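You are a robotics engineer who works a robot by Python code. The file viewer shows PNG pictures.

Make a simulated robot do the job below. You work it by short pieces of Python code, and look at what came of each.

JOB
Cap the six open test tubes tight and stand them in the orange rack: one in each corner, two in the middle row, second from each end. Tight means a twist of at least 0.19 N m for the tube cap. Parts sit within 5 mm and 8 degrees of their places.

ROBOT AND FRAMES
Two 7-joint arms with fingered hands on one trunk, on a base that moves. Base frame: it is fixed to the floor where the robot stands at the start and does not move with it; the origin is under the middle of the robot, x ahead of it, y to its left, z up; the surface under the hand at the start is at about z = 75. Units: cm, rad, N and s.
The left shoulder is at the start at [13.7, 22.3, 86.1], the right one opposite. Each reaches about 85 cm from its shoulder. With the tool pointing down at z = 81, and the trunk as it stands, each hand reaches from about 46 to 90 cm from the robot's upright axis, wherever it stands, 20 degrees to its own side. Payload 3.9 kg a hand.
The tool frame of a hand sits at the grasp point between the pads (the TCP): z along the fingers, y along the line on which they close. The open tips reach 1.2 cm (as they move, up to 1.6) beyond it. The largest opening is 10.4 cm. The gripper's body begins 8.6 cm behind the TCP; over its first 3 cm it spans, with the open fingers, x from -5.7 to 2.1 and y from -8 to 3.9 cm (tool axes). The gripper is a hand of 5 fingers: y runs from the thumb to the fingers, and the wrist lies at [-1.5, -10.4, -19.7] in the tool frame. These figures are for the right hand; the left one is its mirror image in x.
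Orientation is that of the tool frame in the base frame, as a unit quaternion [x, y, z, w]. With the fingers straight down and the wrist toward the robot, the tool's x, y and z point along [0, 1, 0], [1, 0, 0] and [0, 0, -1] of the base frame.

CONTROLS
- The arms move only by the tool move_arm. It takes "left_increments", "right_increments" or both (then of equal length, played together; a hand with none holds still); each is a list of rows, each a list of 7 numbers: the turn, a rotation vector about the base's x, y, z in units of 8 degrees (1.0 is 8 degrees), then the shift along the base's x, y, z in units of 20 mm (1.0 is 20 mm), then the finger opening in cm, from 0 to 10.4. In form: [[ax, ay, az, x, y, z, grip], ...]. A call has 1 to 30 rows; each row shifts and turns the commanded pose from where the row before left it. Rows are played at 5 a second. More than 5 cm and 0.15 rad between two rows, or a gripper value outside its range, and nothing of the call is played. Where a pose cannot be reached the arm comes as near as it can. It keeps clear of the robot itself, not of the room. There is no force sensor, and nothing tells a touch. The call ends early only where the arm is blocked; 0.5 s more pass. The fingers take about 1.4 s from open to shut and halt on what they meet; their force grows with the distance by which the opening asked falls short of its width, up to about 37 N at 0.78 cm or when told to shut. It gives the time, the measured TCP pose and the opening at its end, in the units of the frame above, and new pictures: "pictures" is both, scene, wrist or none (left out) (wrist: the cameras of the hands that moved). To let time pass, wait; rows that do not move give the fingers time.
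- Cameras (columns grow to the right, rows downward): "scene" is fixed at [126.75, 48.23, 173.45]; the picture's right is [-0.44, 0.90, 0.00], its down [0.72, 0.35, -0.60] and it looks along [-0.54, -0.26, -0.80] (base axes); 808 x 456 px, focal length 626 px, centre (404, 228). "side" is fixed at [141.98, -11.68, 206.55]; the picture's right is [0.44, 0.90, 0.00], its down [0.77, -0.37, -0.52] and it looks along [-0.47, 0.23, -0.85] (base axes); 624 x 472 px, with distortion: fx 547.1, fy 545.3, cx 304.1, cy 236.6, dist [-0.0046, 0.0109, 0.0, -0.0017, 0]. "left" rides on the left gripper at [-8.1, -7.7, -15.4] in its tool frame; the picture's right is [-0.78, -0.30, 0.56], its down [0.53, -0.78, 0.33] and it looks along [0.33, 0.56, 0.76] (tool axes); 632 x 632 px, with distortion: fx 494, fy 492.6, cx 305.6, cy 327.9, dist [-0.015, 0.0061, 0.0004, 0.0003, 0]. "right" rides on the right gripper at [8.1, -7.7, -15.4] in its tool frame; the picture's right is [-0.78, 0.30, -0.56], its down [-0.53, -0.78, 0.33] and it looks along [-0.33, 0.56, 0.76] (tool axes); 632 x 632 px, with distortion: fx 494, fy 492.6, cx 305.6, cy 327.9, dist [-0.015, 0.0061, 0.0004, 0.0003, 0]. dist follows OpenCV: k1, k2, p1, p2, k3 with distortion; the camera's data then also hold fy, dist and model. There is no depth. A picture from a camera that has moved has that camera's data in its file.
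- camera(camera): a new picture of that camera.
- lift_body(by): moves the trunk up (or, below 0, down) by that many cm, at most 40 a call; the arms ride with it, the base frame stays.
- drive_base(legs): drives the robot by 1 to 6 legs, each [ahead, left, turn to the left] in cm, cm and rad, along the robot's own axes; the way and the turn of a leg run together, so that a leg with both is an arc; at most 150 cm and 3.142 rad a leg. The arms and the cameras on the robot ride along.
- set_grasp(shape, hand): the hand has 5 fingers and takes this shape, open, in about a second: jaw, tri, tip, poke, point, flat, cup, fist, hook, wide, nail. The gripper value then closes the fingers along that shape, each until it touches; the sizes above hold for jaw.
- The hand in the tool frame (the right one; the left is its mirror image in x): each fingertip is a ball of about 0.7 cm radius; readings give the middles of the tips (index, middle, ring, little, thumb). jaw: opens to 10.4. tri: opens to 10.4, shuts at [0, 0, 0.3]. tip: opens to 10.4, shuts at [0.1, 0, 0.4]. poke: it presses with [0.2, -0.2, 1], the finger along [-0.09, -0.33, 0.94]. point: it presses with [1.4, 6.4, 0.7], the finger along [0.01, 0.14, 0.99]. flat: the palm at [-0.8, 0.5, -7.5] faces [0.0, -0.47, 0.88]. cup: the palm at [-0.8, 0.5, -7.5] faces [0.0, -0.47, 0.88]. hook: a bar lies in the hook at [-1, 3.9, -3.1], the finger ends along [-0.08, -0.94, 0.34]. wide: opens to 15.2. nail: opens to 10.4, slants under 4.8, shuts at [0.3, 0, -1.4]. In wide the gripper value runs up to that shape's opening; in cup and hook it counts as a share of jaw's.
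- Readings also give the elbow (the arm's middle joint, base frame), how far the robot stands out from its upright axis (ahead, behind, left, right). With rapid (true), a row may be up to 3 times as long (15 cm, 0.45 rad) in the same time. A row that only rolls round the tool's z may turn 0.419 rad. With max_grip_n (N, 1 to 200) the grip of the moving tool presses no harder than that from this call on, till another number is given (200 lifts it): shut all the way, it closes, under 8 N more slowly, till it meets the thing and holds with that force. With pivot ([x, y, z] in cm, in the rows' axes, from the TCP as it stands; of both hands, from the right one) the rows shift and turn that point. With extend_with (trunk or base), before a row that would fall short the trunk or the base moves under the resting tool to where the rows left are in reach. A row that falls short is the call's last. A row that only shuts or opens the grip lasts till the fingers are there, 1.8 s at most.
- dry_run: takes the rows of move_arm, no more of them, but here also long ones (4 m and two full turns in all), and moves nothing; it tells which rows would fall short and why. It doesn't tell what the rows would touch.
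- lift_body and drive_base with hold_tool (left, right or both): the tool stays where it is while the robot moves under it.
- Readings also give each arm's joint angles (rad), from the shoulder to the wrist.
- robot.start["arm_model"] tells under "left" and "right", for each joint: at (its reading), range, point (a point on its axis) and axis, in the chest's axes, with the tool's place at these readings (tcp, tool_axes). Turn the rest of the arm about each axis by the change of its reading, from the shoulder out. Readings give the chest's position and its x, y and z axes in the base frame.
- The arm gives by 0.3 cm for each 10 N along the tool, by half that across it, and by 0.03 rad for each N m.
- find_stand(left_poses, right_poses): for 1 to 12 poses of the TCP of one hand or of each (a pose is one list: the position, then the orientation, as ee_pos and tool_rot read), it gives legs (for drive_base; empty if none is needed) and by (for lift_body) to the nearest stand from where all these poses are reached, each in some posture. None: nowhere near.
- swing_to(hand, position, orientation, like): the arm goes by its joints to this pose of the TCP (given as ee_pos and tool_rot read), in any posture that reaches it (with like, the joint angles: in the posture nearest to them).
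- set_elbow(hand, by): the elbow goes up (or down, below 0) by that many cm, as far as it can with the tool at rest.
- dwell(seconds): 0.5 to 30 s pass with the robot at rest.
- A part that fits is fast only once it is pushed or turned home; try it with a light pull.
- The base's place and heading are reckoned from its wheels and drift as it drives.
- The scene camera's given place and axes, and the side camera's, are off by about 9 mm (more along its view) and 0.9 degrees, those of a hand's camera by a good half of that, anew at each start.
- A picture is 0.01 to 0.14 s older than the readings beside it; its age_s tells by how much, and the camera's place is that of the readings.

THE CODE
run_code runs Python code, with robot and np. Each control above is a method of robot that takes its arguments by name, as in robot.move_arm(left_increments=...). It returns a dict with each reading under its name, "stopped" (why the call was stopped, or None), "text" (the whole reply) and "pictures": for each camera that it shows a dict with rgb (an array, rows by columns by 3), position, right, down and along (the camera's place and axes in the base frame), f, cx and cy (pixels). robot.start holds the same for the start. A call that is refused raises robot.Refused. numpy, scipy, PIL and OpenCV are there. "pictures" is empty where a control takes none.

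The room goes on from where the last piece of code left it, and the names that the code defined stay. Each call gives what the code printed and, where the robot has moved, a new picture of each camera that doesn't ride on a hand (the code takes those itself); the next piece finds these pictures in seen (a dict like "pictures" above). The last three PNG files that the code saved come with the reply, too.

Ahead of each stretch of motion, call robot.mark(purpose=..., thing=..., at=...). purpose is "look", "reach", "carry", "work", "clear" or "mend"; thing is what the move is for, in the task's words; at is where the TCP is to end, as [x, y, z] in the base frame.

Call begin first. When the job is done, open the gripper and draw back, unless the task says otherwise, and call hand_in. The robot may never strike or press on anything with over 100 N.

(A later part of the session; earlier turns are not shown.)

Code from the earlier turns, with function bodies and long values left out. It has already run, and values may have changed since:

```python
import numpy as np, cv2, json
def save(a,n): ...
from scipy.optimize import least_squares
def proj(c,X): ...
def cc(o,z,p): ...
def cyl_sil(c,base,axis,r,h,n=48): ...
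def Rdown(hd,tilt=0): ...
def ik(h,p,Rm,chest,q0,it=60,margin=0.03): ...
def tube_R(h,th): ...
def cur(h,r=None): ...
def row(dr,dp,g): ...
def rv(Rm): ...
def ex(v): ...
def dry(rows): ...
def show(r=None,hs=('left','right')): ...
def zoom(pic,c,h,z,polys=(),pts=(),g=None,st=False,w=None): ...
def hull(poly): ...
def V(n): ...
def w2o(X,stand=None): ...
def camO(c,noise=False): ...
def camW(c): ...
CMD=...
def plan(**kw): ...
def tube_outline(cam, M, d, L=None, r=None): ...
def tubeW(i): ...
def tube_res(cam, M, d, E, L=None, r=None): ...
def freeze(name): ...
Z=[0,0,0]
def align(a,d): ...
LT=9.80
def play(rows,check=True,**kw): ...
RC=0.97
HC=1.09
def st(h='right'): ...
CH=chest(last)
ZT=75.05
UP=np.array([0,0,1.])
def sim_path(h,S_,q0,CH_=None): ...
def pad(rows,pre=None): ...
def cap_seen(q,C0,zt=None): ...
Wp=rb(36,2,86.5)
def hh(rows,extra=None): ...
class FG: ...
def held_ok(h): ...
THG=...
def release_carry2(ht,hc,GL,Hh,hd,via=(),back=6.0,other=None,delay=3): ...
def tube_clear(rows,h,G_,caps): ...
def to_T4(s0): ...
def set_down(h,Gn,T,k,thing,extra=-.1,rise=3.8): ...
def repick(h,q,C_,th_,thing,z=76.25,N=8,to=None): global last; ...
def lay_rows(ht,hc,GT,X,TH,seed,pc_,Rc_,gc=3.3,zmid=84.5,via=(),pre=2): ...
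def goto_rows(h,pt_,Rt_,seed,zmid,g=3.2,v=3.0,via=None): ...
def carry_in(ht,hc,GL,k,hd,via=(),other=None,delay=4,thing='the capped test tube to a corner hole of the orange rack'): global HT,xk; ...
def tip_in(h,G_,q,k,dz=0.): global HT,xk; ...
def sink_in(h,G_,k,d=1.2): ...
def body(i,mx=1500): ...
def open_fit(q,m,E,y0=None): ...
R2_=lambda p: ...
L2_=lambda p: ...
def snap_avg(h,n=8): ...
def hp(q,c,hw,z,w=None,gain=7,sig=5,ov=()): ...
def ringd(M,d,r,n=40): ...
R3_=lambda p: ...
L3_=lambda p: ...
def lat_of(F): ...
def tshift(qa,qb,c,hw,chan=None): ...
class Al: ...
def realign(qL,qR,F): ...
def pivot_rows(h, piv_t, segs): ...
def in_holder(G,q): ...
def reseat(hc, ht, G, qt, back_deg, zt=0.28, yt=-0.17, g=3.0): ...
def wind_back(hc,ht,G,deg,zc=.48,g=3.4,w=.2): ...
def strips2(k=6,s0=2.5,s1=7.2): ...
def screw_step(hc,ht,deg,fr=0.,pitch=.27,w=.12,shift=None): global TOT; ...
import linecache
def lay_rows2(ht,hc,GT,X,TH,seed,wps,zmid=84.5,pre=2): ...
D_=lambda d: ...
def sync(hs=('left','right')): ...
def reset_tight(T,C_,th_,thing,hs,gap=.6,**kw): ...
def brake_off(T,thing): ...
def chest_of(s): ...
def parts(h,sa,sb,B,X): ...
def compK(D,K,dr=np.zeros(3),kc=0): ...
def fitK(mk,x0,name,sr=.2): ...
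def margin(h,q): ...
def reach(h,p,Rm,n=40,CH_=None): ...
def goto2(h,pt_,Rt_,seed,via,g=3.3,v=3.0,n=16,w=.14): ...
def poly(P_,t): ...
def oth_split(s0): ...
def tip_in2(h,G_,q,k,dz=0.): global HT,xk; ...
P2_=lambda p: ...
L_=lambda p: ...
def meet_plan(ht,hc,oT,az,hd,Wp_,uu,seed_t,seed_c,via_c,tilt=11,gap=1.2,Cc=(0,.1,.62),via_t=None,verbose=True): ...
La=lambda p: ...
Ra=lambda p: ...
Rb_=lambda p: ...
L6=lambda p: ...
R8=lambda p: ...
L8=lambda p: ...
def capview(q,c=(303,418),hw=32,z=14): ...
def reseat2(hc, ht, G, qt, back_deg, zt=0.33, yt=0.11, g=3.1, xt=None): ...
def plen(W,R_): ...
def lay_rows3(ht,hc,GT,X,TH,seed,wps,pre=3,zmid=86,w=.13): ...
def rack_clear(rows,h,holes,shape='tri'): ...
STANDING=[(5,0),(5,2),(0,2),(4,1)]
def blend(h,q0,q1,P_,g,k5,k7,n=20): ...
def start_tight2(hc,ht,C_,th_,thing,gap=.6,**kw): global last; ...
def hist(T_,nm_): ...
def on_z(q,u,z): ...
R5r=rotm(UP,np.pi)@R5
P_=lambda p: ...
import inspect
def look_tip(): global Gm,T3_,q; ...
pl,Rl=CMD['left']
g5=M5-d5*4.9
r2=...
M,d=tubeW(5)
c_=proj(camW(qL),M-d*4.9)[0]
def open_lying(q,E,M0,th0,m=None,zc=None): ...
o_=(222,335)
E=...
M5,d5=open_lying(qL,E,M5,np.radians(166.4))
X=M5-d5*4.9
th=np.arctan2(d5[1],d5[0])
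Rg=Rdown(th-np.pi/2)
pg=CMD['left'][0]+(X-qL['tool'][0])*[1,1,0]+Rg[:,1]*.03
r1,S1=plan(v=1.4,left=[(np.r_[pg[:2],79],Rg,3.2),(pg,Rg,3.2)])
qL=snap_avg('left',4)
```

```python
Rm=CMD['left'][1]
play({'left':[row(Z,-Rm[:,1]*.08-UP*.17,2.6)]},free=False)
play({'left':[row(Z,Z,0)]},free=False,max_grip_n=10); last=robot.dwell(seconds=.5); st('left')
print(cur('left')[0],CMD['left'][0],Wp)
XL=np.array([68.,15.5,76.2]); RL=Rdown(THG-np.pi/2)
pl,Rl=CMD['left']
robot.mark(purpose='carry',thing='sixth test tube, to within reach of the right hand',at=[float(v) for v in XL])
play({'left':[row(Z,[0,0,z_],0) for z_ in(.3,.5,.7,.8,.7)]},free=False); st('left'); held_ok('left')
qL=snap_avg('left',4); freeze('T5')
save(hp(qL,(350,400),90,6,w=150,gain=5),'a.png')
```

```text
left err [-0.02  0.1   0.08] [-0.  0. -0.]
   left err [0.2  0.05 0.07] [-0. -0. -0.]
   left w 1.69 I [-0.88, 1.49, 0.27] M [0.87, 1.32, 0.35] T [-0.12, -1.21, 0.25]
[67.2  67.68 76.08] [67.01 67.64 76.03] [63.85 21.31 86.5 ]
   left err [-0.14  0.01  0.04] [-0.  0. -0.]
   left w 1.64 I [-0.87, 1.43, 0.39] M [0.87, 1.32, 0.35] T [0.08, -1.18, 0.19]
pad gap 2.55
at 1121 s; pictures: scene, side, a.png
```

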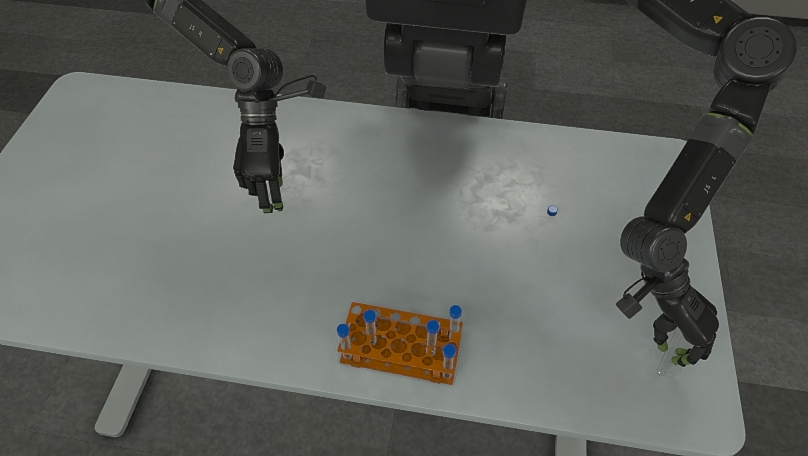

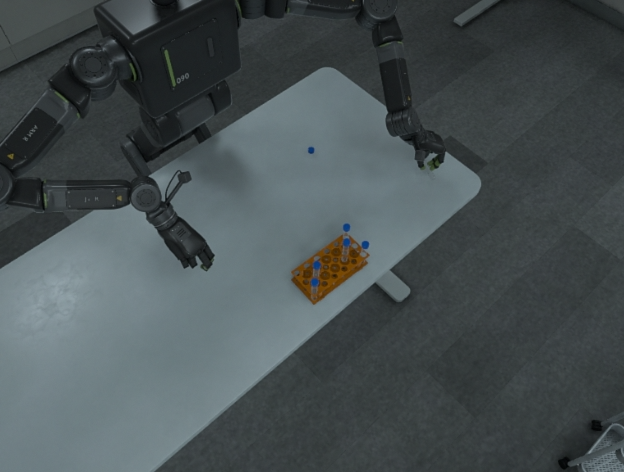

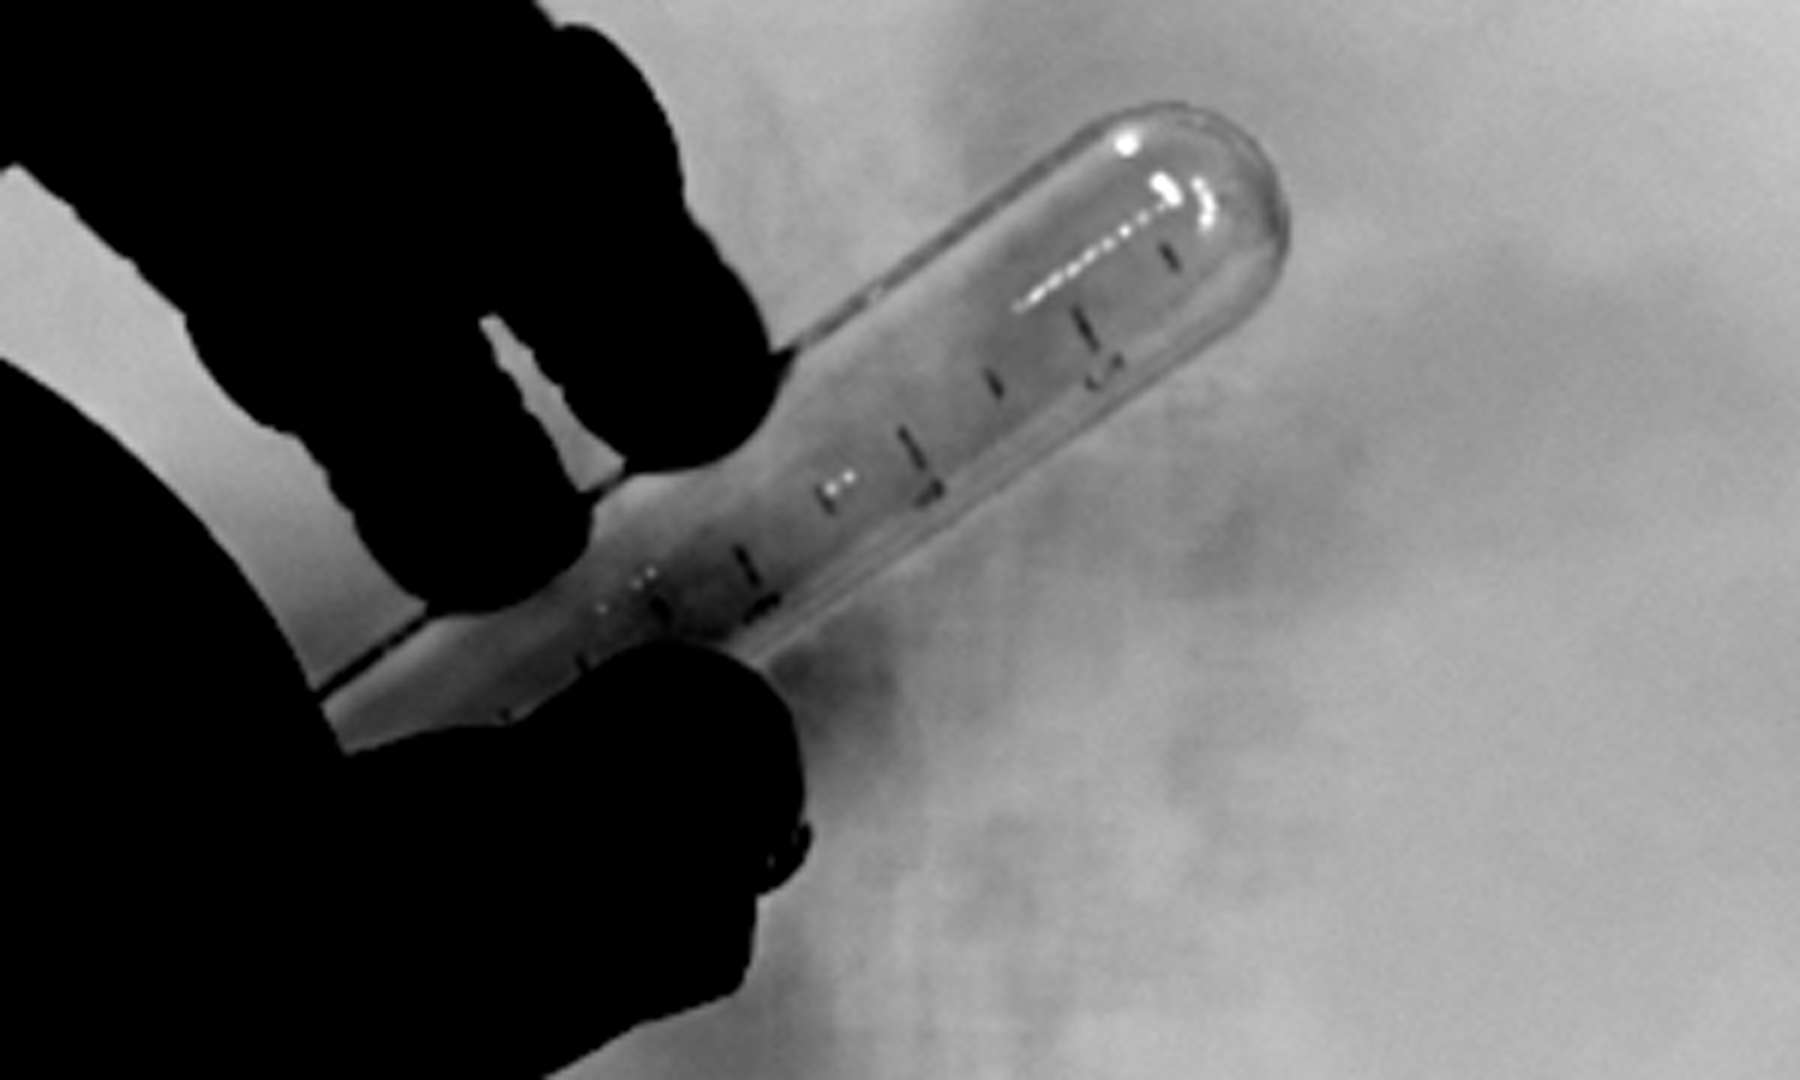

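```python
o_=(200,310)
E=np.array([cc(o_,6,p) for p in[(340,675),(410,625),(820,330),(950,232),(1080,132),(1160,101),(1230,120),(1275,170),(1291,225),(1270,285),(1220,335),(1100,420),(950,528),(800,635)]])
p,Rm=qL['tool']; cam=camO(qL)
def un5(x): d=np.array([1,x[3],x[1]]); d/=np.linalg.norm(d); return np.array([0,.1+x[4],x[0]])+d*x[2],d
s=least_squares(lambda x:np.r_[tube_res(cam,p+Rm@un5(x)[0],Rm@un5(x)[1],E,L=LT,r=.78)/.7,x[1]/.08,(x[2]-4.9)/.3,(x[3]+.05)/.025,x[4]/.05],[.4,0,4.9,-.05,0])
Mt5,dt5=un5(s.x); print(s.x,s.cost,Mt5,dt5)
```

```text
[ 0.57 -0.03  4.91 -0.1   0.08] 11.549079819023133 [ 4.88 -0.32  0.4 ] [ 0.99 -0.1  -0.03]
at 1121 s; pictures: none, as the robot has not moved
```

```python
pl,Rl=CMD['left']
dv=np.array([np.cos(THG),np.sin(THG),0]); RL=Rdown(THG-np.pi/2); dt_=np.array([1,-.075,-.02]); dt_/=np.linalg.norm(dt_); RL=align(RL@dt_,dv)@RL
XL=np.array([68.,15.5,76.3])
r2,S2_=plan(v=3.2,w=.1,left=[(np.array([66.5,60,82.]),ex(rv(RL@Rl.T)*.12)@Rl,0),(np.array([66,35,83.]),ex(rv(RL@Rl.T)*.65)@Rl,0),(XL+[-.3,3,4.5],RL,0),(XL+UP*.7,RL,0)])
print(len(r2['left']),dry(r2)); print(rack_clear(r2,'left',STANDING)); print(hh(r2,('left',Mt5,-dt5))); print(np.round(sim_path('left',S2_['left'],last['left_joint angles'])[::3],2))
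Rg=tube_R('right',THG); pg=XL-dv*.3
for z in (79,76.05): print(ik('right',np.r_[pg[:2],z],Rg,CH,last['right_joint angles'],it=100))
```

```text
20 every row is in reach
[22.7 21.7 19.7 18.  16.2 14.7 13.5 13.  13.1 12.6 10.5  8.7  7.3  6.6  6.9  7.9  8.2  8.3  8.2  8.2  8.4]
[51.1 49.8 47.2 44.6 42.  39.4 36.8 34.3 31.8 28.7 25.6 22.6 19.7 16.9 14.3 11.8  9.4  7.2  6.2  6.5  6.8]
[[ 1.37  0.92 -1.98  1.39  0.81 -1.11  1.96  1.  ]
 [ 1.43  0.95 -1.99  1.65  0.74 -1.24  2.02  1.  ]
 [ 1.44  0.88 -2.    1.85  0.67 -1.33  2.08  1.  ]
 [ 1.42  0.75 -2.    1.97  0.61 -1.41  2.12  1.  ]
 [ 1.4   0.58 -2.    2.02  0.58 -1.47  2.13  1.  ]
 [ 1.36  0.37 -2.    1.95  0.56 -1.48  2.1   1.  ]
 [ 1.3   0.15 -2.    1.8   0.54 -1.44  2.05  1.  ]]
(array([ 0.93,  0.56, -1.6 ,  1.99,  0.26, -1.33,  1.42]), True)
(array([ 0.88,  0.55, -1.62,  1.92,  0.2 , -1.27,  1.44]), True)
at 1121 s; pictures: scene, side
```

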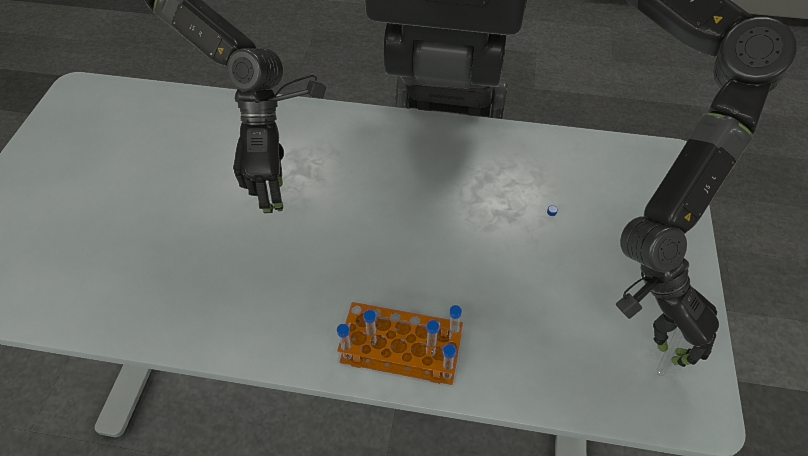

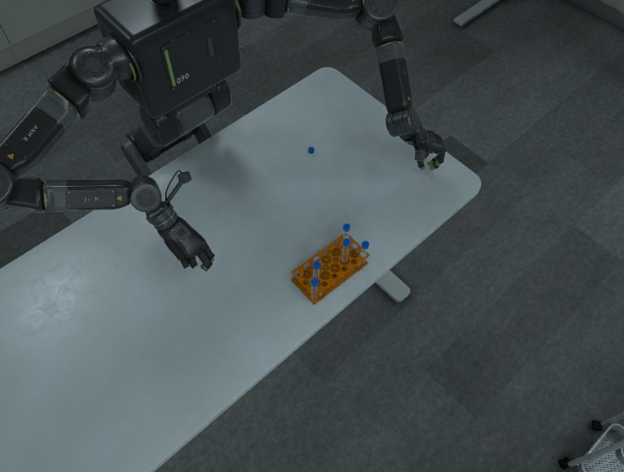

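```python
robot.mark(purpose='carry',thing='sixth test tube, to within reach of the right hand',at=[float(v) for v in XL])
r={'left':r2['left']+[row(Z,-UP*.72*f,0) for f in(.5,.33,.17)]}; play(r,free=False); st('left'); print(cur('left')[0])
if held_ok('left'):
    robot.mark(purpose='clear',thing='let go of the sixth test tube on the table',at=[float(v) for v in CMD['left'][0]+UP*3])
    play({'left':[row(Z,Z,g) for g in(1.2,2.0,3.2)]},free=False); play({'left':[row(Z,UP*z,3.3) for z in(.6,1.2,1.4)]})
qL=snap_avg('left',3); save(hp(qL,(360,420),100,6,w=150,gain=5),'a.png')
```

```text
left err [ 0.09  0.07 -0.1 ] [0.   0.01 0.  ]
   left w 1.27 I [-0.79, 1.31, 0.38] M [0.92, 1.19, 0.27] T [-0.02, -1.2, 0.24]
[68.09 15.57 76.18]
pad gap 2.45
   left err [ 0.07  0.11 -0.14] [0.   0.01 0.  ]
   left err [ 0.   -0.04 -0.12] [0.   0.01 0.  ]
at 1130 s; pictures: scene, side, a.png
```

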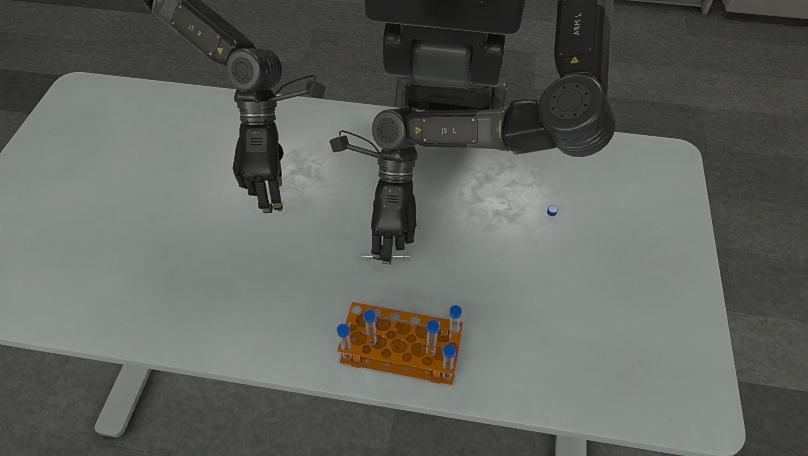

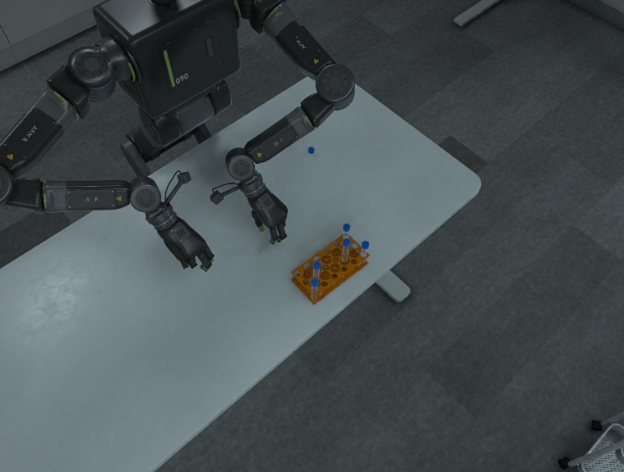

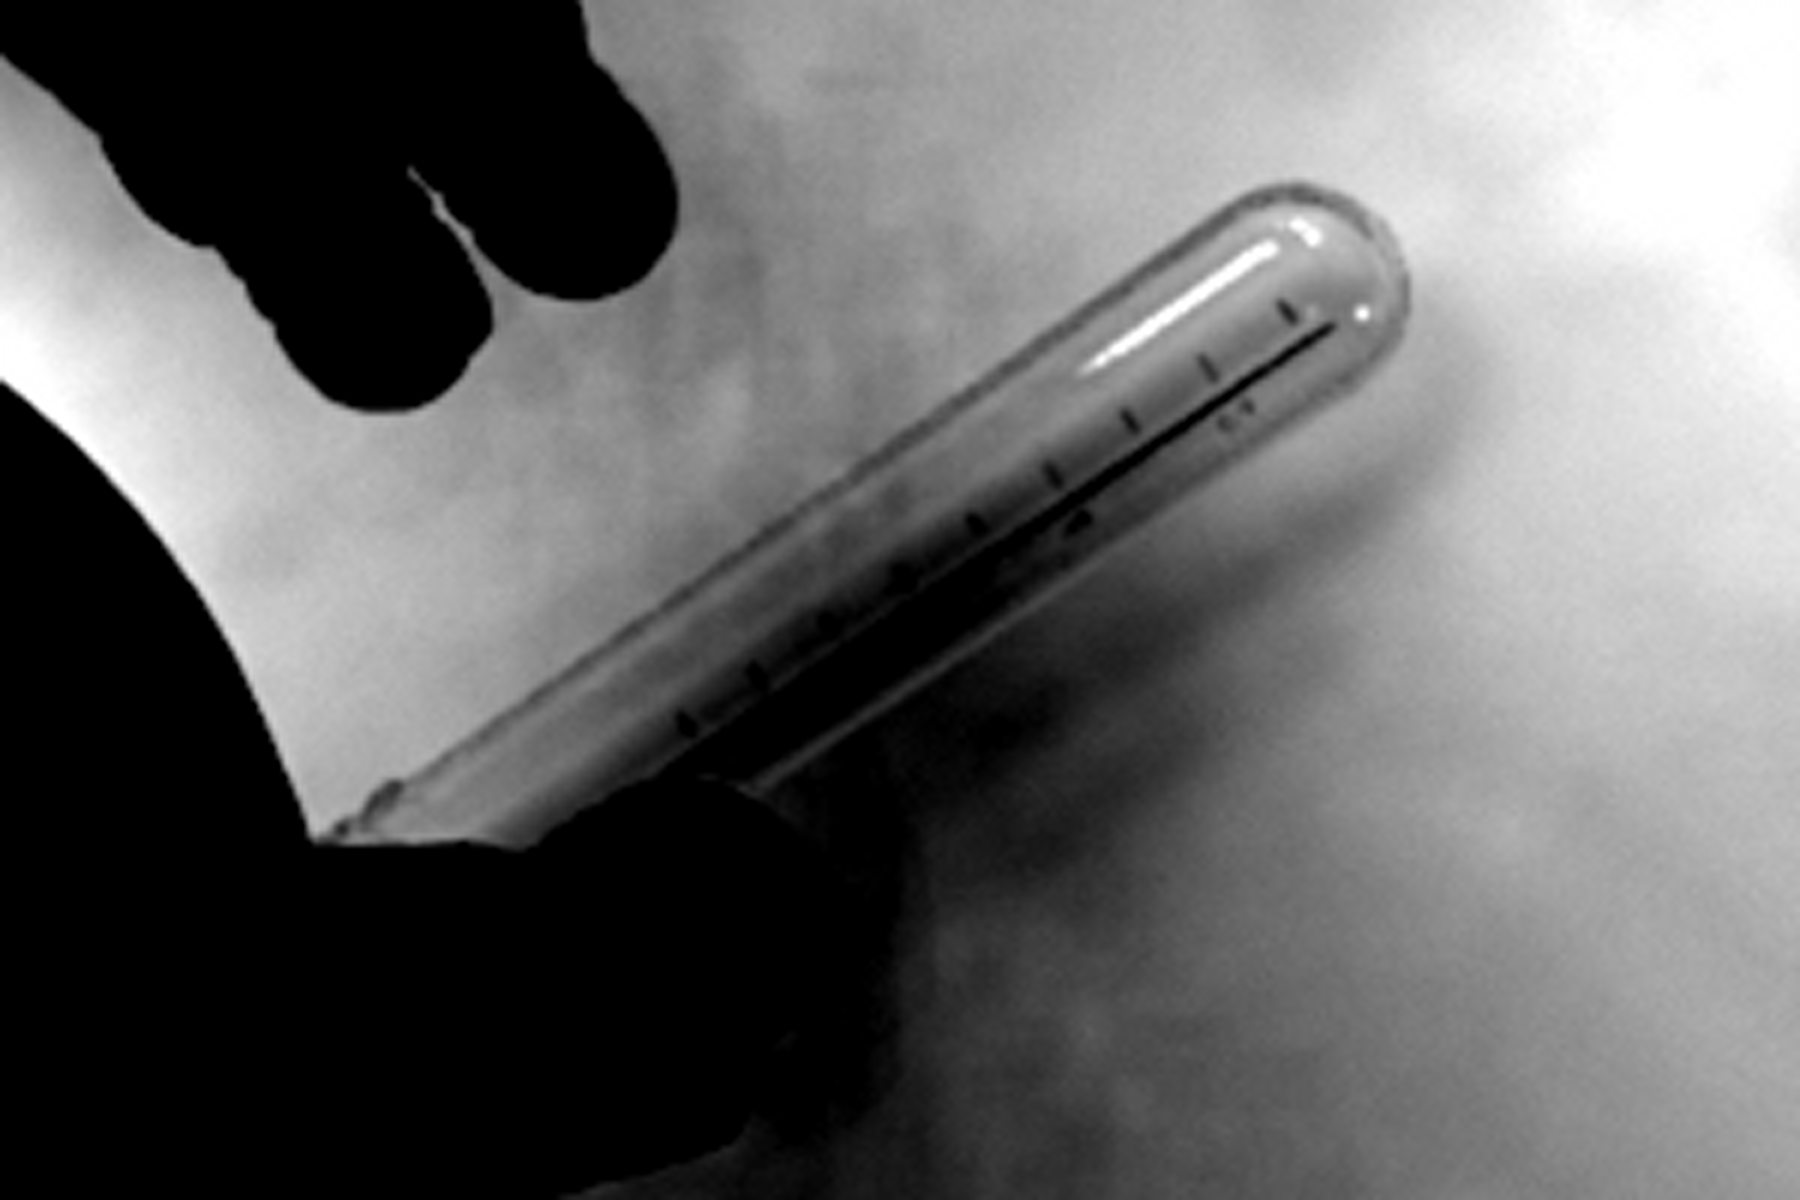

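```python
o_=(210,320)
E=[cc(o_,6,p) for p in[(450,752),(650,612),(850,470),(1050,330),(1220,208),(1290,181),(1360,205),(1400,250),(1411,295),(1390,355),(1340,397),(1150,522),(950,655),(780,768)]]
M5,d5=open_lying(qL,E,XL+dv*4.9,THG)
for i in range(514,545):
    b=body(i,900)
    if 'play(' in b or 'screw_step' in b or 'reseat' in b: print('-----',i); print(b)
```

```text
mouth [66.03 19.88 75.79] dir 116.0 rms 1.08
----- 515
dl=uu*.28+vv*.17; q0R=qR
robot.mark(purpose='carry',thing='fourth cap: hook its low side over the neck',at=[float(v) for v in CMD['left'][0]+dl-UP*.58])
play({'left':[row(Z,dl*.6-UP*.08,0),row(Z,dl*.4-UP*.1,0),row(Z,-UP*.14,0),row(Z,-UP*.14,0),row(Z,-UP*.12,0)]},free=False)
qL=snap_avg('left',8); qR=snap_avg('right',8); print(cam_motion(q0R,qR)); st('left'); st('right')
save(zoom(qR,(195,355),42,14,g=.7,w=65),'a.png'); save(hp(qL,(360,425),40,14,w=65,gain=5),'b.png')
----- 517
dl=-uu*.52-vv*.15
play({'left':[row(Z,dl*f-UP*z_,0) for f,z_ in((.2,0),(.22,.01),(.22,.03),(.2,.06),(.16,.08))]},free=False)
qL=snap_avg('left',8); qR=snap_avg('right',8); print(cam_motion(q0R,qR)); st('left'); st('right')
save(zoom(qR,(195,355),42,14,g=.7,w=65),'a.png'); save(hp(qL,(360,425),40,14,w=65,gain=5),'b.png')
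----- 518
lv=rv(align(-CMD['left'][1][:,2],np.array([0.,.015,1]))); print(np.degrees(lv))
rows=pivot_rows('left',RIM,[(lv*f,-UP*z_+uu*u_) for f,z_,u_ in((.1,.06,0),(.22,.06,0),(.25,.06,0),(.23,.06,.03),(.2,.06,.07))])
play(rows,free=False)
qL=snap_avg('left',8); qR=snap_avg('right',8); print(cam_motion(q0R,qR)); st('left'); st('right')
save(zoom(qR,(195,355),42,14,g=.7,w=65),'a.png'); save(hp(qL,(360,425),40,14,w=65,gain=5),'b.png')
----- 519
F=dict(F8); F['Cc']=np.array([.05,.08,.66]); F['d']=np.array([0,.015,1.]); F['d']/=np.linalg.norm(F['d'])
robot.mark(purpose='carry',thing='fourth cap down onto the thread',at=[float(v) for v in CMD['left'][0]-UP*.3])
play({'left':[row(Z,-F['d']*.15+uu*.02,0),row(Z,-F['d']*.15+uu*.02,0)]},free=False)
qL=snap_avg('left',4); qR=snap_avg('right',4); print(cam_motion(q0R,qR)); st('left'); st('right')
for dc,dt_ in((300,0),(320,0),(345,0),(305,40)):
    r_=screw2('left','right',F,dc,dt_,.25); print(dc,dt_,dry(r_)[:200],hh(r_).min())
save(zoom(qR,(215,370),60,9,g=.7,w=95),'a.png')
----- 520
import time, inspect
print(time.strftime('%H:%M %d %b', time.gmtime()))
for f in [screw_step, held_fit, open_fit, take_tube, hang_fit, strips, cam_motion, snap_avg, hp, play, plan, dry, snap, st, show]:
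    try: print(inspect.getsource(f))
    except Exception as e: print(f, e)
print(F)
print(CMD, GR)
----- 521
print(time.strftime('%H:%M %d %b', time.gmtime()))
for f in [screw_step, held_fit, open_fit, take_tube, hang_fit, strips, cam_motion, snap_avg, hp]:
    try: print(inspect.getsource(f))
    except Exception as e: print(f, e)

----- 524
print(inspect.getsource(body))
idx=[]
for i in range(250,400):
    try: b=body(i)
    except Exception as e: continue
    if b and ('screw_step(' in b or 'hang_fit' in b): idx.append(i)
print(idx)
----- 526
TOT=0; QH=[qR]; HO=[o]
robot.mark(purpose='work',thing='screw the fourth cap on',at=[float(v) for v in CMD['left'][0]])
q=screw_step('left','right',55,pitch=.1,w=.11); print(cam_motion(QH[0],q).round(2)); st('left'); st('right')
qL=snap('left')
save(strips(),'b.png')
save(np.hstack([zoom(q,(250,385),70,6,g=.7,w=100),zoom(qL,(400,440),70,6,g=.7,w=60)]),'a.png')
----- 527
print(inspect.signature(hang_fit))
robot.mark(purpose='mend',thing='fourth tube slid out of the pinch: grip it anew, deeper',at=[float(v) for v in CMD['right'][0]+CMD['right'][1][:,2]*1.3])
play({'right':[row(Z,Z,3.0)]},free=False)
qL=snap_avg('left',6); qR=snap_avg('right',6); st('left'); st('right')
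save(zoom(qR,(280,410),90,6,g=.7,w=140),'a.png')
save(enh(qL,(360,430),90,6,w=130,gain=2.2),'b.png')
----- 529
pr,Rr=CMD['right']; ac=Rr@Hf['dt']; X0=pr+Rr@Hf['X0']
Rg=align(Rr[:,0],ac)@Rr; pg=X0-ac*.2-Rg@np.array([0,-.12,.17]); d_=pg-pr; v=rv(Rg@Rr.T); print(Rr.T@d_,np.degrees(v))
play({'right':[row(v*f,d_*f,3.0) for f in(.3,.45,.25)]},free=False)
qL=snap_avg('left',4); qR=snap_avg('right',4); st('right')
G=capped_fit('left',[(qL,None),(qR,None)],a0=-Hf['ac'],C0=Hf['Cc'],cprior=.1,aprior=.03,auto=2)
p_,R_2=qR['tool']; c=R_2.T@(G['C']-p_-G['off']); a=R_2.T@G['a']; print('tube at the pads',c-a*c[0]/a[0],'cap',c,'axis',a)
----- 530
play({'right':[row(Z,Z,0)]},free=False,max_grip_n=7); last=robot.dwell(seconds=.6); st('left'); st('right')
qL,qR=snap('left','right'); o=held_fit(qR,z0=.15); print(o['z'],o['sl'],o['y0'])
G=capped_fit('left',[(qL,None),(qR,None)],a0=G['ah'],C0=G['Cc'],cprior=.1,aprior=.03,auto=2)
save(o['im'],'b.png')
----- 531
F=dict(F); F['d']=np.array([-.01,0,1.]); F['Cc']=np.array([.05,.1,.66]); F['Mt']=o['Mt']; F['dt']=o['dt']
robot.mark(purpose='work',thing='screw the fourth cap on',at=[float(v) for v in CMD['left'][0]])
QH=[qR]; HO=[o]
q=screw_step('left','right',40,w=.11); print(cam_motion(QH[0],q).round(2)); st('left'); st('right')
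save(strips(),'b.png'); save(HO[-1]['im'],'a.png')
----- 535
q=screw_step('left','right',95,w=.11); print(cam_motion(QH[0],q).round(2)); st('left'); st('right'); print(last['left_joint angles'])
save(strips(),'b.png'); save(HO[-1]['im'],'a.png')
----- 537
robot.mark(purpose='mend',thing='fourth tube rolled too deep in the pinch: grip it anew',at=[float(v) for v in CMD['right'][0]-CMD['right'][1][:,2]*.4])
play({'right':[row(Z,Z,3.0)]},free=False)
qL=snap_avg('left',6); qR=snap_avg('right',6); st('left'); st('right')
save(np.hstack([zoom(qR,(290,420),90,5,g=.7,w=120),zoom(qL,(350,430),90,5,g=.7,w=80)]),'b.png')
G=capped_fit('left',[(qL,None),(qR,None)],a0=G['ah'],C0=G['Cc'],cprior=.15,aprior=.1,auto=2)
<def in_holder>
in_holder(G,qR)
----- 538
<def reseat>
G,qL,qR=reseat('left','right',G,qR,45); TOT=145; print(last['left_joint angles'])
----- 539
play({'right':[row(Z,Z,2.0)]},free=False,max_grip_n=13) if False else None
play({'right':[row(Z,Z,0)]},free=False,max_grip_n=13); last=robot.dwell(seconds=.5); st('left'); st('right')
qL,qR=snap('left','right'); o=held_fit(qR,z0=.2); print(o['z'],o['sl'],o['y0'])
G=capped_fit('left',[(qL,None),(qR,None)],a0=G['ah'],C0=G['Cc'],cprior=.08,aprior=.02,auto=2); in_holder(G,qR)
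save(o['im'],'b.png')
----- 540
F['d']=np.array([-.045,.07,1.]); F['d']/=np.linalg.norm(F['d']); F['Cc']=np.array([.07,.13,.68]); F['Mt']=o['Mt']; F['dt']=o['dt']
robot.mark(purpose='work',thing='screw the fourth cap on',at=[float(v) for v in CMD['left'][0]])
QH=[qR]; HO=[o]
q=screw_step('left','right',55,w=.12); print(cam_motion(QH[0],q).round(2)); st('left'); st('right'); print(last['left_joint angles'])
save(strips(),'b.png'); save(HO[-1]['im'],'a.png')
----- 541
print(dry(screw2('left','right',F,105,0,.1,w=.12))[:200])
q=screw_step('left','right',95,w=.13); print(cam_motion(QH[0],q).round(2)); st('left'); st('right'); print(last['left_joint angles'])
save(strips(),'b.png'); save(HO[-1]['im'],'a.png')
----- 543
<def wind_back>
rows=wind_back('left','right',G,130); print(dry(rows)[:100])
robot.mark(purpose='reach',thing='fourth cap: second grip for the rest of the thread',at=[float(v) for v in CMD['left'][0]])
play(rows,free=False); TOT-=130; st('left'); st('right')
qL=snap_avg('left',3); qR=snap_avg('right',3); m,c,a=in_holder(G,qR)
G2=capped_fit('right',[(qR,None),(qL,None)],a0=a,C0=c,cprior=.15,aprior=.04,auto=2)
p_,R_2=qL['tool']; print('cap in the left hand',R_2.T@(G2['C']-p_-G2['off'][:3]),R_2.T@G2['a'],at_pads(G2),last['left_joint angles'])
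at 1130 s; pictures: none, as the robot has not moved
```

```python
for i in range(628,656):
    b=body(i,800)
    if 'play(' in b or 'screw_step' in b or 'reseat' in b: print('-----',i); print(b)
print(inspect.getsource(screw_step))
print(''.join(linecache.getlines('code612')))
```

```text
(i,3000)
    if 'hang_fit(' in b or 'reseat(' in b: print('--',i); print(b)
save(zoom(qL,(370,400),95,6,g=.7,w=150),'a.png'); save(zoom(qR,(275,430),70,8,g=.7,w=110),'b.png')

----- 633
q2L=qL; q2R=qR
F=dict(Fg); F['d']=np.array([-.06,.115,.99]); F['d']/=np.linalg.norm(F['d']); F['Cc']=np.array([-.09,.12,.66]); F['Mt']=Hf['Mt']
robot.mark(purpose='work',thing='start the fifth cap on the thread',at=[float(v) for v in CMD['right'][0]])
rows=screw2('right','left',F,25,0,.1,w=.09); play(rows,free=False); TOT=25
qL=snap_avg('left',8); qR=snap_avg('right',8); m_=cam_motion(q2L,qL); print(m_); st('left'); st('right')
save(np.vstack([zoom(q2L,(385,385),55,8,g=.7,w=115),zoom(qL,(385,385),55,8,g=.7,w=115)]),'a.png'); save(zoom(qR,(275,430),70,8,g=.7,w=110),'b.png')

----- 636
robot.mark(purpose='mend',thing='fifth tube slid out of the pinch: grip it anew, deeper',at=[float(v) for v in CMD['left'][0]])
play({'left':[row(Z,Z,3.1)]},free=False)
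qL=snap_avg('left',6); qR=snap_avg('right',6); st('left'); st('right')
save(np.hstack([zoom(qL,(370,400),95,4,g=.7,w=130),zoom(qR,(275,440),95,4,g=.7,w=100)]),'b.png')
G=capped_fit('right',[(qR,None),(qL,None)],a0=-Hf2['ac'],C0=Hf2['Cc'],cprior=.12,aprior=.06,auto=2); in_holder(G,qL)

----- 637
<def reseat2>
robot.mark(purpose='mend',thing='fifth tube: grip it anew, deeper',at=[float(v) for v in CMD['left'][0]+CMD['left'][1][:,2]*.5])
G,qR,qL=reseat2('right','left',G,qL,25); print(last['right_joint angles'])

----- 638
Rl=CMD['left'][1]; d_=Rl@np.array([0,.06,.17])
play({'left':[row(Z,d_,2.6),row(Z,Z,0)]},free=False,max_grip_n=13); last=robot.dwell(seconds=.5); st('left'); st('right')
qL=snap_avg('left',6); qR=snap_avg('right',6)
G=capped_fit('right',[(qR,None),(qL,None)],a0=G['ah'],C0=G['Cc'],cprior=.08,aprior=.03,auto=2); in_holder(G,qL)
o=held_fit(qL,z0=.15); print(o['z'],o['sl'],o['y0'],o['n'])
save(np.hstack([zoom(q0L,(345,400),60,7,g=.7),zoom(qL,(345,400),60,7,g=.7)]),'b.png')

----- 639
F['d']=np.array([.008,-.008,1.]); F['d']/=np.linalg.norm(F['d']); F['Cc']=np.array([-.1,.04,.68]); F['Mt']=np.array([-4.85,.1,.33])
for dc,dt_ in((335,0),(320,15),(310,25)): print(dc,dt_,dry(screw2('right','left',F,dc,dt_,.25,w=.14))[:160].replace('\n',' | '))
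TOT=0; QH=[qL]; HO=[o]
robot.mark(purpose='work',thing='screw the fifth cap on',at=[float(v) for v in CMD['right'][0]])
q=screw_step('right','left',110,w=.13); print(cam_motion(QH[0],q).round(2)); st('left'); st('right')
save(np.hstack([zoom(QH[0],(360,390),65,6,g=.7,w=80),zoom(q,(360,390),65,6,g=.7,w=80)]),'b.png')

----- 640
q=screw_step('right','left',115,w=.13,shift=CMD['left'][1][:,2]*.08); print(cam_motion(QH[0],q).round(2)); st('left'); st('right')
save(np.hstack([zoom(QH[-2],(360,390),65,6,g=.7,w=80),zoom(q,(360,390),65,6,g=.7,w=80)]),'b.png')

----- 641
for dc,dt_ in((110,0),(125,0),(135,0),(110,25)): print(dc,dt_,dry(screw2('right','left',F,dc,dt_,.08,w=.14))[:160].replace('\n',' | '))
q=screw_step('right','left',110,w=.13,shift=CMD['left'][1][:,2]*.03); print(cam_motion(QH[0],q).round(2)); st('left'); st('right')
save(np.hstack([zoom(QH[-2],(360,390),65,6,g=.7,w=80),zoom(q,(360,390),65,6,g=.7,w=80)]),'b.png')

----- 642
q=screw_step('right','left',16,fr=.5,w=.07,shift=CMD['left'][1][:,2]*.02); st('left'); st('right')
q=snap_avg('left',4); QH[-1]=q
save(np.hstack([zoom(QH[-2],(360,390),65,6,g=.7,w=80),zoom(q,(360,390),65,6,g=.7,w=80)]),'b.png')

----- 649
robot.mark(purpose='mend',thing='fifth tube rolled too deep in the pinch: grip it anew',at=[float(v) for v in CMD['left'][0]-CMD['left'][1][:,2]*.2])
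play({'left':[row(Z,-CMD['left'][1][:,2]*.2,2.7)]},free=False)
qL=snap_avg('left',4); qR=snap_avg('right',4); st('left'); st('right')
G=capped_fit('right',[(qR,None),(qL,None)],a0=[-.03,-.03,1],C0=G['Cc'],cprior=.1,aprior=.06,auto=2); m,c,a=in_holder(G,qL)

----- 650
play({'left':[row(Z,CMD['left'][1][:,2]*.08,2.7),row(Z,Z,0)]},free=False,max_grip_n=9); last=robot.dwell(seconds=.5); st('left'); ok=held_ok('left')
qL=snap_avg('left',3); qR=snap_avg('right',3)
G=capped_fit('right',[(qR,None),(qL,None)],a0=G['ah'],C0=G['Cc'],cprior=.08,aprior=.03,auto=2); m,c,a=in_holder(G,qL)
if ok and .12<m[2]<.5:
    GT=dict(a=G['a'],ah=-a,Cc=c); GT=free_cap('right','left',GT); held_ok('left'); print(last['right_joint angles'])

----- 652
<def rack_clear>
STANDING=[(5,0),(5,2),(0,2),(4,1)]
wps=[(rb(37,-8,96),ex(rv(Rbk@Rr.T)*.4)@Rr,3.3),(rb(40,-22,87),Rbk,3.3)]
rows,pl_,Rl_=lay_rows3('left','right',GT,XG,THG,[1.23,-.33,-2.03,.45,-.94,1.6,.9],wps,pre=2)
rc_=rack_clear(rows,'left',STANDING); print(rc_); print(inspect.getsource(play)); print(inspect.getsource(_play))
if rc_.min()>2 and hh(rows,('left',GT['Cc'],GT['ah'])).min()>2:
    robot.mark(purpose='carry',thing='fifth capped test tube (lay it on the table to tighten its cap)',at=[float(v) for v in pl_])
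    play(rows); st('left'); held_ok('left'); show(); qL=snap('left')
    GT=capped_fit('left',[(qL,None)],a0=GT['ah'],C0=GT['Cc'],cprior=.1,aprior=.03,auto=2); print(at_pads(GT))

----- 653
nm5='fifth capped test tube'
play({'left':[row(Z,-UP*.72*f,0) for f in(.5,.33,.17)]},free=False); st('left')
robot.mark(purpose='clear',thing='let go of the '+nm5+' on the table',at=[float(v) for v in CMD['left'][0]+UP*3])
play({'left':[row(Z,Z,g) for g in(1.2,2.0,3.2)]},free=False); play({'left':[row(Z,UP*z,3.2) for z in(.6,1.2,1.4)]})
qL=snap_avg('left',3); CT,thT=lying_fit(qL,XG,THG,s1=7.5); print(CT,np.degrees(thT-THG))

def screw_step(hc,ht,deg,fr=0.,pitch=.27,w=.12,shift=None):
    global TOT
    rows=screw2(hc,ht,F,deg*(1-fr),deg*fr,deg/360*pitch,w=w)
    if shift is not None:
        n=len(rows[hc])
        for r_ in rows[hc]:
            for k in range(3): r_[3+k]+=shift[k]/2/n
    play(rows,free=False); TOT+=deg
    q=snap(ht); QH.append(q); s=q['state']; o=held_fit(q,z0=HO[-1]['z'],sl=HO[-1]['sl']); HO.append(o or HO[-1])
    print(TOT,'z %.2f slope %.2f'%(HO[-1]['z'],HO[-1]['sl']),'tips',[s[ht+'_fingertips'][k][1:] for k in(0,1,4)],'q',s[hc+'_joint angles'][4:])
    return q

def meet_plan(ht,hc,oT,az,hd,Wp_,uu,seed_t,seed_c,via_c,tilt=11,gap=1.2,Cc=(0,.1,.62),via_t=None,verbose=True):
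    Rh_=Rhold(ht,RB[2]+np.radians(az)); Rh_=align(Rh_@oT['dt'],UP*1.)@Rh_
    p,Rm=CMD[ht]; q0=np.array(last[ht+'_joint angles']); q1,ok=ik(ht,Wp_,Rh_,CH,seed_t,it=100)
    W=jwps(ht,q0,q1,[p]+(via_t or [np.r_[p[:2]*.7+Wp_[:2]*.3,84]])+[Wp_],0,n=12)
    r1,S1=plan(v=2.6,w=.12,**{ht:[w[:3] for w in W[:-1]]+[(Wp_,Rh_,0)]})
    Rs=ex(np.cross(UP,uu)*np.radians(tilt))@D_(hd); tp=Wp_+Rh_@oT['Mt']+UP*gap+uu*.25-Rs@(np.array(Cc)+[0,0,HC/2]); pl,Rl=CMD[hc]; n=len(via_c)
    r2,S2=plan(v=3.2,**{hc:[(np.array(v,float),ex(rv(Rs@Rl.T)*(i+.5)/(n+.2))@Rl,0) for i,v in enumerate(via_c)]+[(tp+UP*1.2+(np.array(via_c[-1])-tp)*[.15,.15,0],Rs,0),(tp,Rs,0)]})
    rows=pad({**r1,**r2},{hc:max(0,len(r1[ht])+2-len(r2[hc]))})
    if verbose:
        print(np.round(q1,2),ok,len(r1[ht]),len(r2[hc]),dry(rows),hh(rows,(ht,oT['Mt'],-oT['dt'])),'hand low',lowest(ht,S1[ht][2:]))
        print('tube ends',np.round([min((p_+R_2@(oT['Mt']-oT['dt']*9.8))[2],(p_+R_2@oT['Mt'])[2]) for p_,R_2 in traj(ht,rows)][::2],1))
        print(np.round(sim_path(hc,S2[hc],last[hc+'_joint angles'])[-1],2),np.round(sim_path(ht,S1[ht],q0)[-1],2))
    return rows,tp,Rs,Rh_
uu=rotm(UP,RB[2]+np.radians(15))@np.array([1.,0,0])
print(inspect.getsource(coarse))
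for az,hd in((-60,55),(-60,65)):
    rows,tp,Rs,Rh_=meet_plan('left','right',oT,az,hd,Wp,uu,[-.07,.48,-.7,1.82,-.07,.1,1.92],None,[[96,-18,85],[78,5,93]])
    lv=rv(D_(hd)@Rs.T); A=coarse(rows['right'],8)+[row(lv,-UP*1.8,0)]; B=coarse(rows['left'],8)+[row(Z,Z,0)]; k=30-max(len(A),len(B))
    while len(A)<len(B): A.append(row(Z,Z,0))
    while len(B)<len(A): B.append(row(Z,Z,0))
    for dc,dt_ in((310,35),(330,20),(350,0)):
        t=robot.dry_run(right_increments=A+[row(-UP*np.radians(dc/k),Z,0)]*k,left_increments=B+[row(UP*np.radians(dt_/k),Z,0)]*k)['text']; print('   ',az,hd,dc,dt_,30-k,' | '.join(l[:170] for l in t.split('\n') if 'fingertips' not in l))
at 1130 s; pictures: none, as the robot has not moved
```

```python
sync()
C1w=w2o(np.r_[V('C1')[:2],75.6]); print(C1w)
pl,Rl=CMD['left']; pr,Rr=CMD['right']
th5=np.arctan2(d5[1],d5[0]); Rg=tube_R('right',th5); pg=M5-d5*5.2; pg[2]=76.1
for hd in (30,50,70,90):
    Rc=D_(hd); pc=np.r_[C1w[:2],76.2]-Rc@[0,.1,0]
    r2,S2_=plan(v=2.8,w=.11,left=[(pl+[-3,3.5,2.5],ex(rv(Rc@Rl.T)*.1)@Rl,3.3),(pc+[4,-4,6.5],ex(rv(Rc@Rl.T)*.85)@Rl,3.3),(pc+UP*2.6,Rc,3.3)])
    print(hd,len(r2['left']),dry(r2)[:200],np.round(sim_path('left',S2_['left'],last['left_joint angles'])[-1],2), ik('left',pc,Rc,CH,sim_path('left',S2_['left'],last['left_joint angles'])[-1][:7])[1])
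r1,S1=plan(v=2.4,right=[(pg+[1.2,-6,7],Rg,3.2),(pg+UP*2.4,Rg,3.2)]); print(len(r1['right']),dry(r1))
```

```text
left bookkeeping off by [-0.    0.09  0.04]
right bookkeeping off by [0. 0. 0.]
[43.9  41.07 75.6 ]
30 16 every row is in reach [ 1.19  0.96 -2.4   2.46  0.01 -1.66  2.45  1.  ] True
50 16 every row is in reach [ 1.12  0.87 -2.23  2.43  0.29 -1.84  2.73  1.  ] True
70 16 every row is in reach [ 1.05  0.82 -2.05  2.36  0.56 -1.94  2.97  1.  ] True
90 17 every row is in reach [ 0.77  0.91 -1.61  2.29  0.67 -1.98  2.97  0.  ] False
12 right hand would fall short: row 10, 11, 12 (row 10: the arm would meet the other arm; short by 1.6 cm and 0.0 rad; the last pose is in reach with the trunk moved by -10.0 cm; with extend_with the robot looks for a place from which the rows are in reach)
at 1130 s; pictures: scene, side
```

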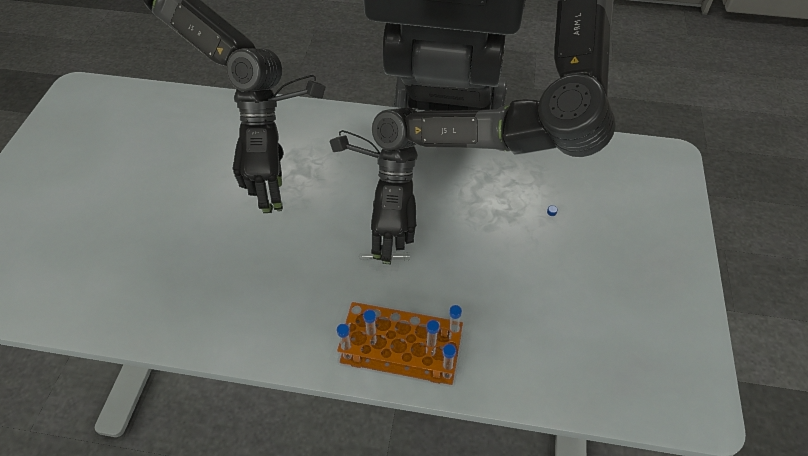

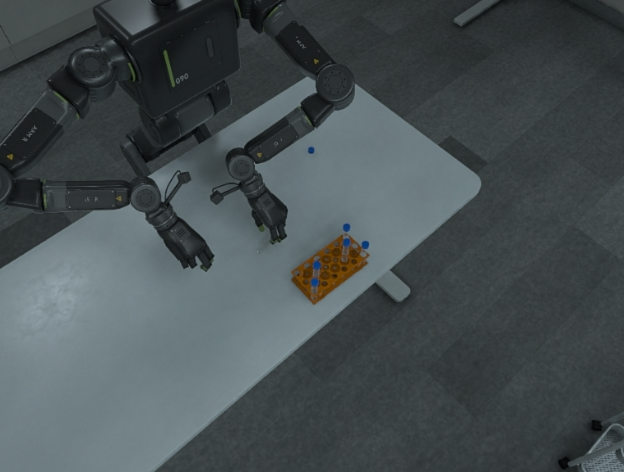

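```python
Rc=D_(45); pc=np.r_[C1w[:2],76.2]-Rc@[0,.1,0]
r2,S2_=plan(v=2.8,w=.11,left=[(pl+[-3,3.5,2.5],ex(rv(Rc@Rl.T)*.1)@Rl,3.3),(pc+[4,-4,6.5],ex(rv(Rc@Rl.T)*.85)@Rl,3.3),(pc+UP*2.6,Rc,3.3)])
rows=pad({**r1,**r2},{'right':len(r2['left'])-len(r1['right'])}); print(dry(rows),hh(rows),rack_clear(rows,'right',STANDING).min())
robot.mark(purpose='reach',thing='sixth test tube (right hand) and its cap (left hand)',at=[float(v) for v in pg])
play(rows); show(); qL=snap_avg('left',2); qR=snap_avg('right',4)
c_=proj(camO(qR),M5-d5*4.)[0]; print(c_)
save(hp(qR,(250,410),95,6,w=150,gain=5,ov=[tube_outline(camO(qR),M5,d5,L=LT,r=.79)[0]]),'a.png')
Cs=cap_seen(qL,C1w); save(zoom(qL,proj(camO(qL),Cs)[0],80,5,[hull(cyl_sil(camO(qL),Cs-UP*HC/2,UP,RC,HC))],g=.7),'b.png')
```

```text
every row is in reach [ 4.9  4.8  5.1  6.1  7.5  8.1  7.9  7.7  7.7  7.8  8.   8.4  8.9  9.5  9.9 10.2 10.4] 8.3
   right err [ 0.08  0.07 -0.06] [ 0. -0. -0.]
   left err [-0.12  0.06 -0.01] [-0. -0. -0.]
t 1134.2 stopped None chest [27.2, 9.84, 120.84]
left [43.73 41.05 78.79] x [-0.86  0.51 -0.  ] z [ 0. -0. -1.] hd 59.6 w 3.36 
   q [0.988, 0.944, -2.115, 2.443, 0.148, -1.834, 2.55] elb [34.42, 61.22, 108.47] 
   tips [[-0.83, 2.32, 0.45], [0.82, 2.37, 0.43], [2.42, -0.74, -5.51], [3.66, -0.77, -6.2], [0.03, -2.54, 0.26]]
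right [68.39 15.27 78.44] x [-0.44  0.9   0.  ] z [ 0.  0. -1.] hd 26.0 w 3.33 
   q [0.937, 0.579, -1.625, 1.984, 0.255, -1.283, 1.422] elb [62.7, -20.35, 103.57] 
   tips [[0.88, 2.27, 0.43], [-0.87, 2.31, 0.42], [-2.47, -0.7, -5.48], [-3.62, -0.71, -6.08], [-0.02, -2.36, 0.3]]
[254.46 417.16]
cap [43.71 41.18 75.59  0.05] cost 2.7/78
at 1134 s; pictures: scene, side, a.png, b.png
```

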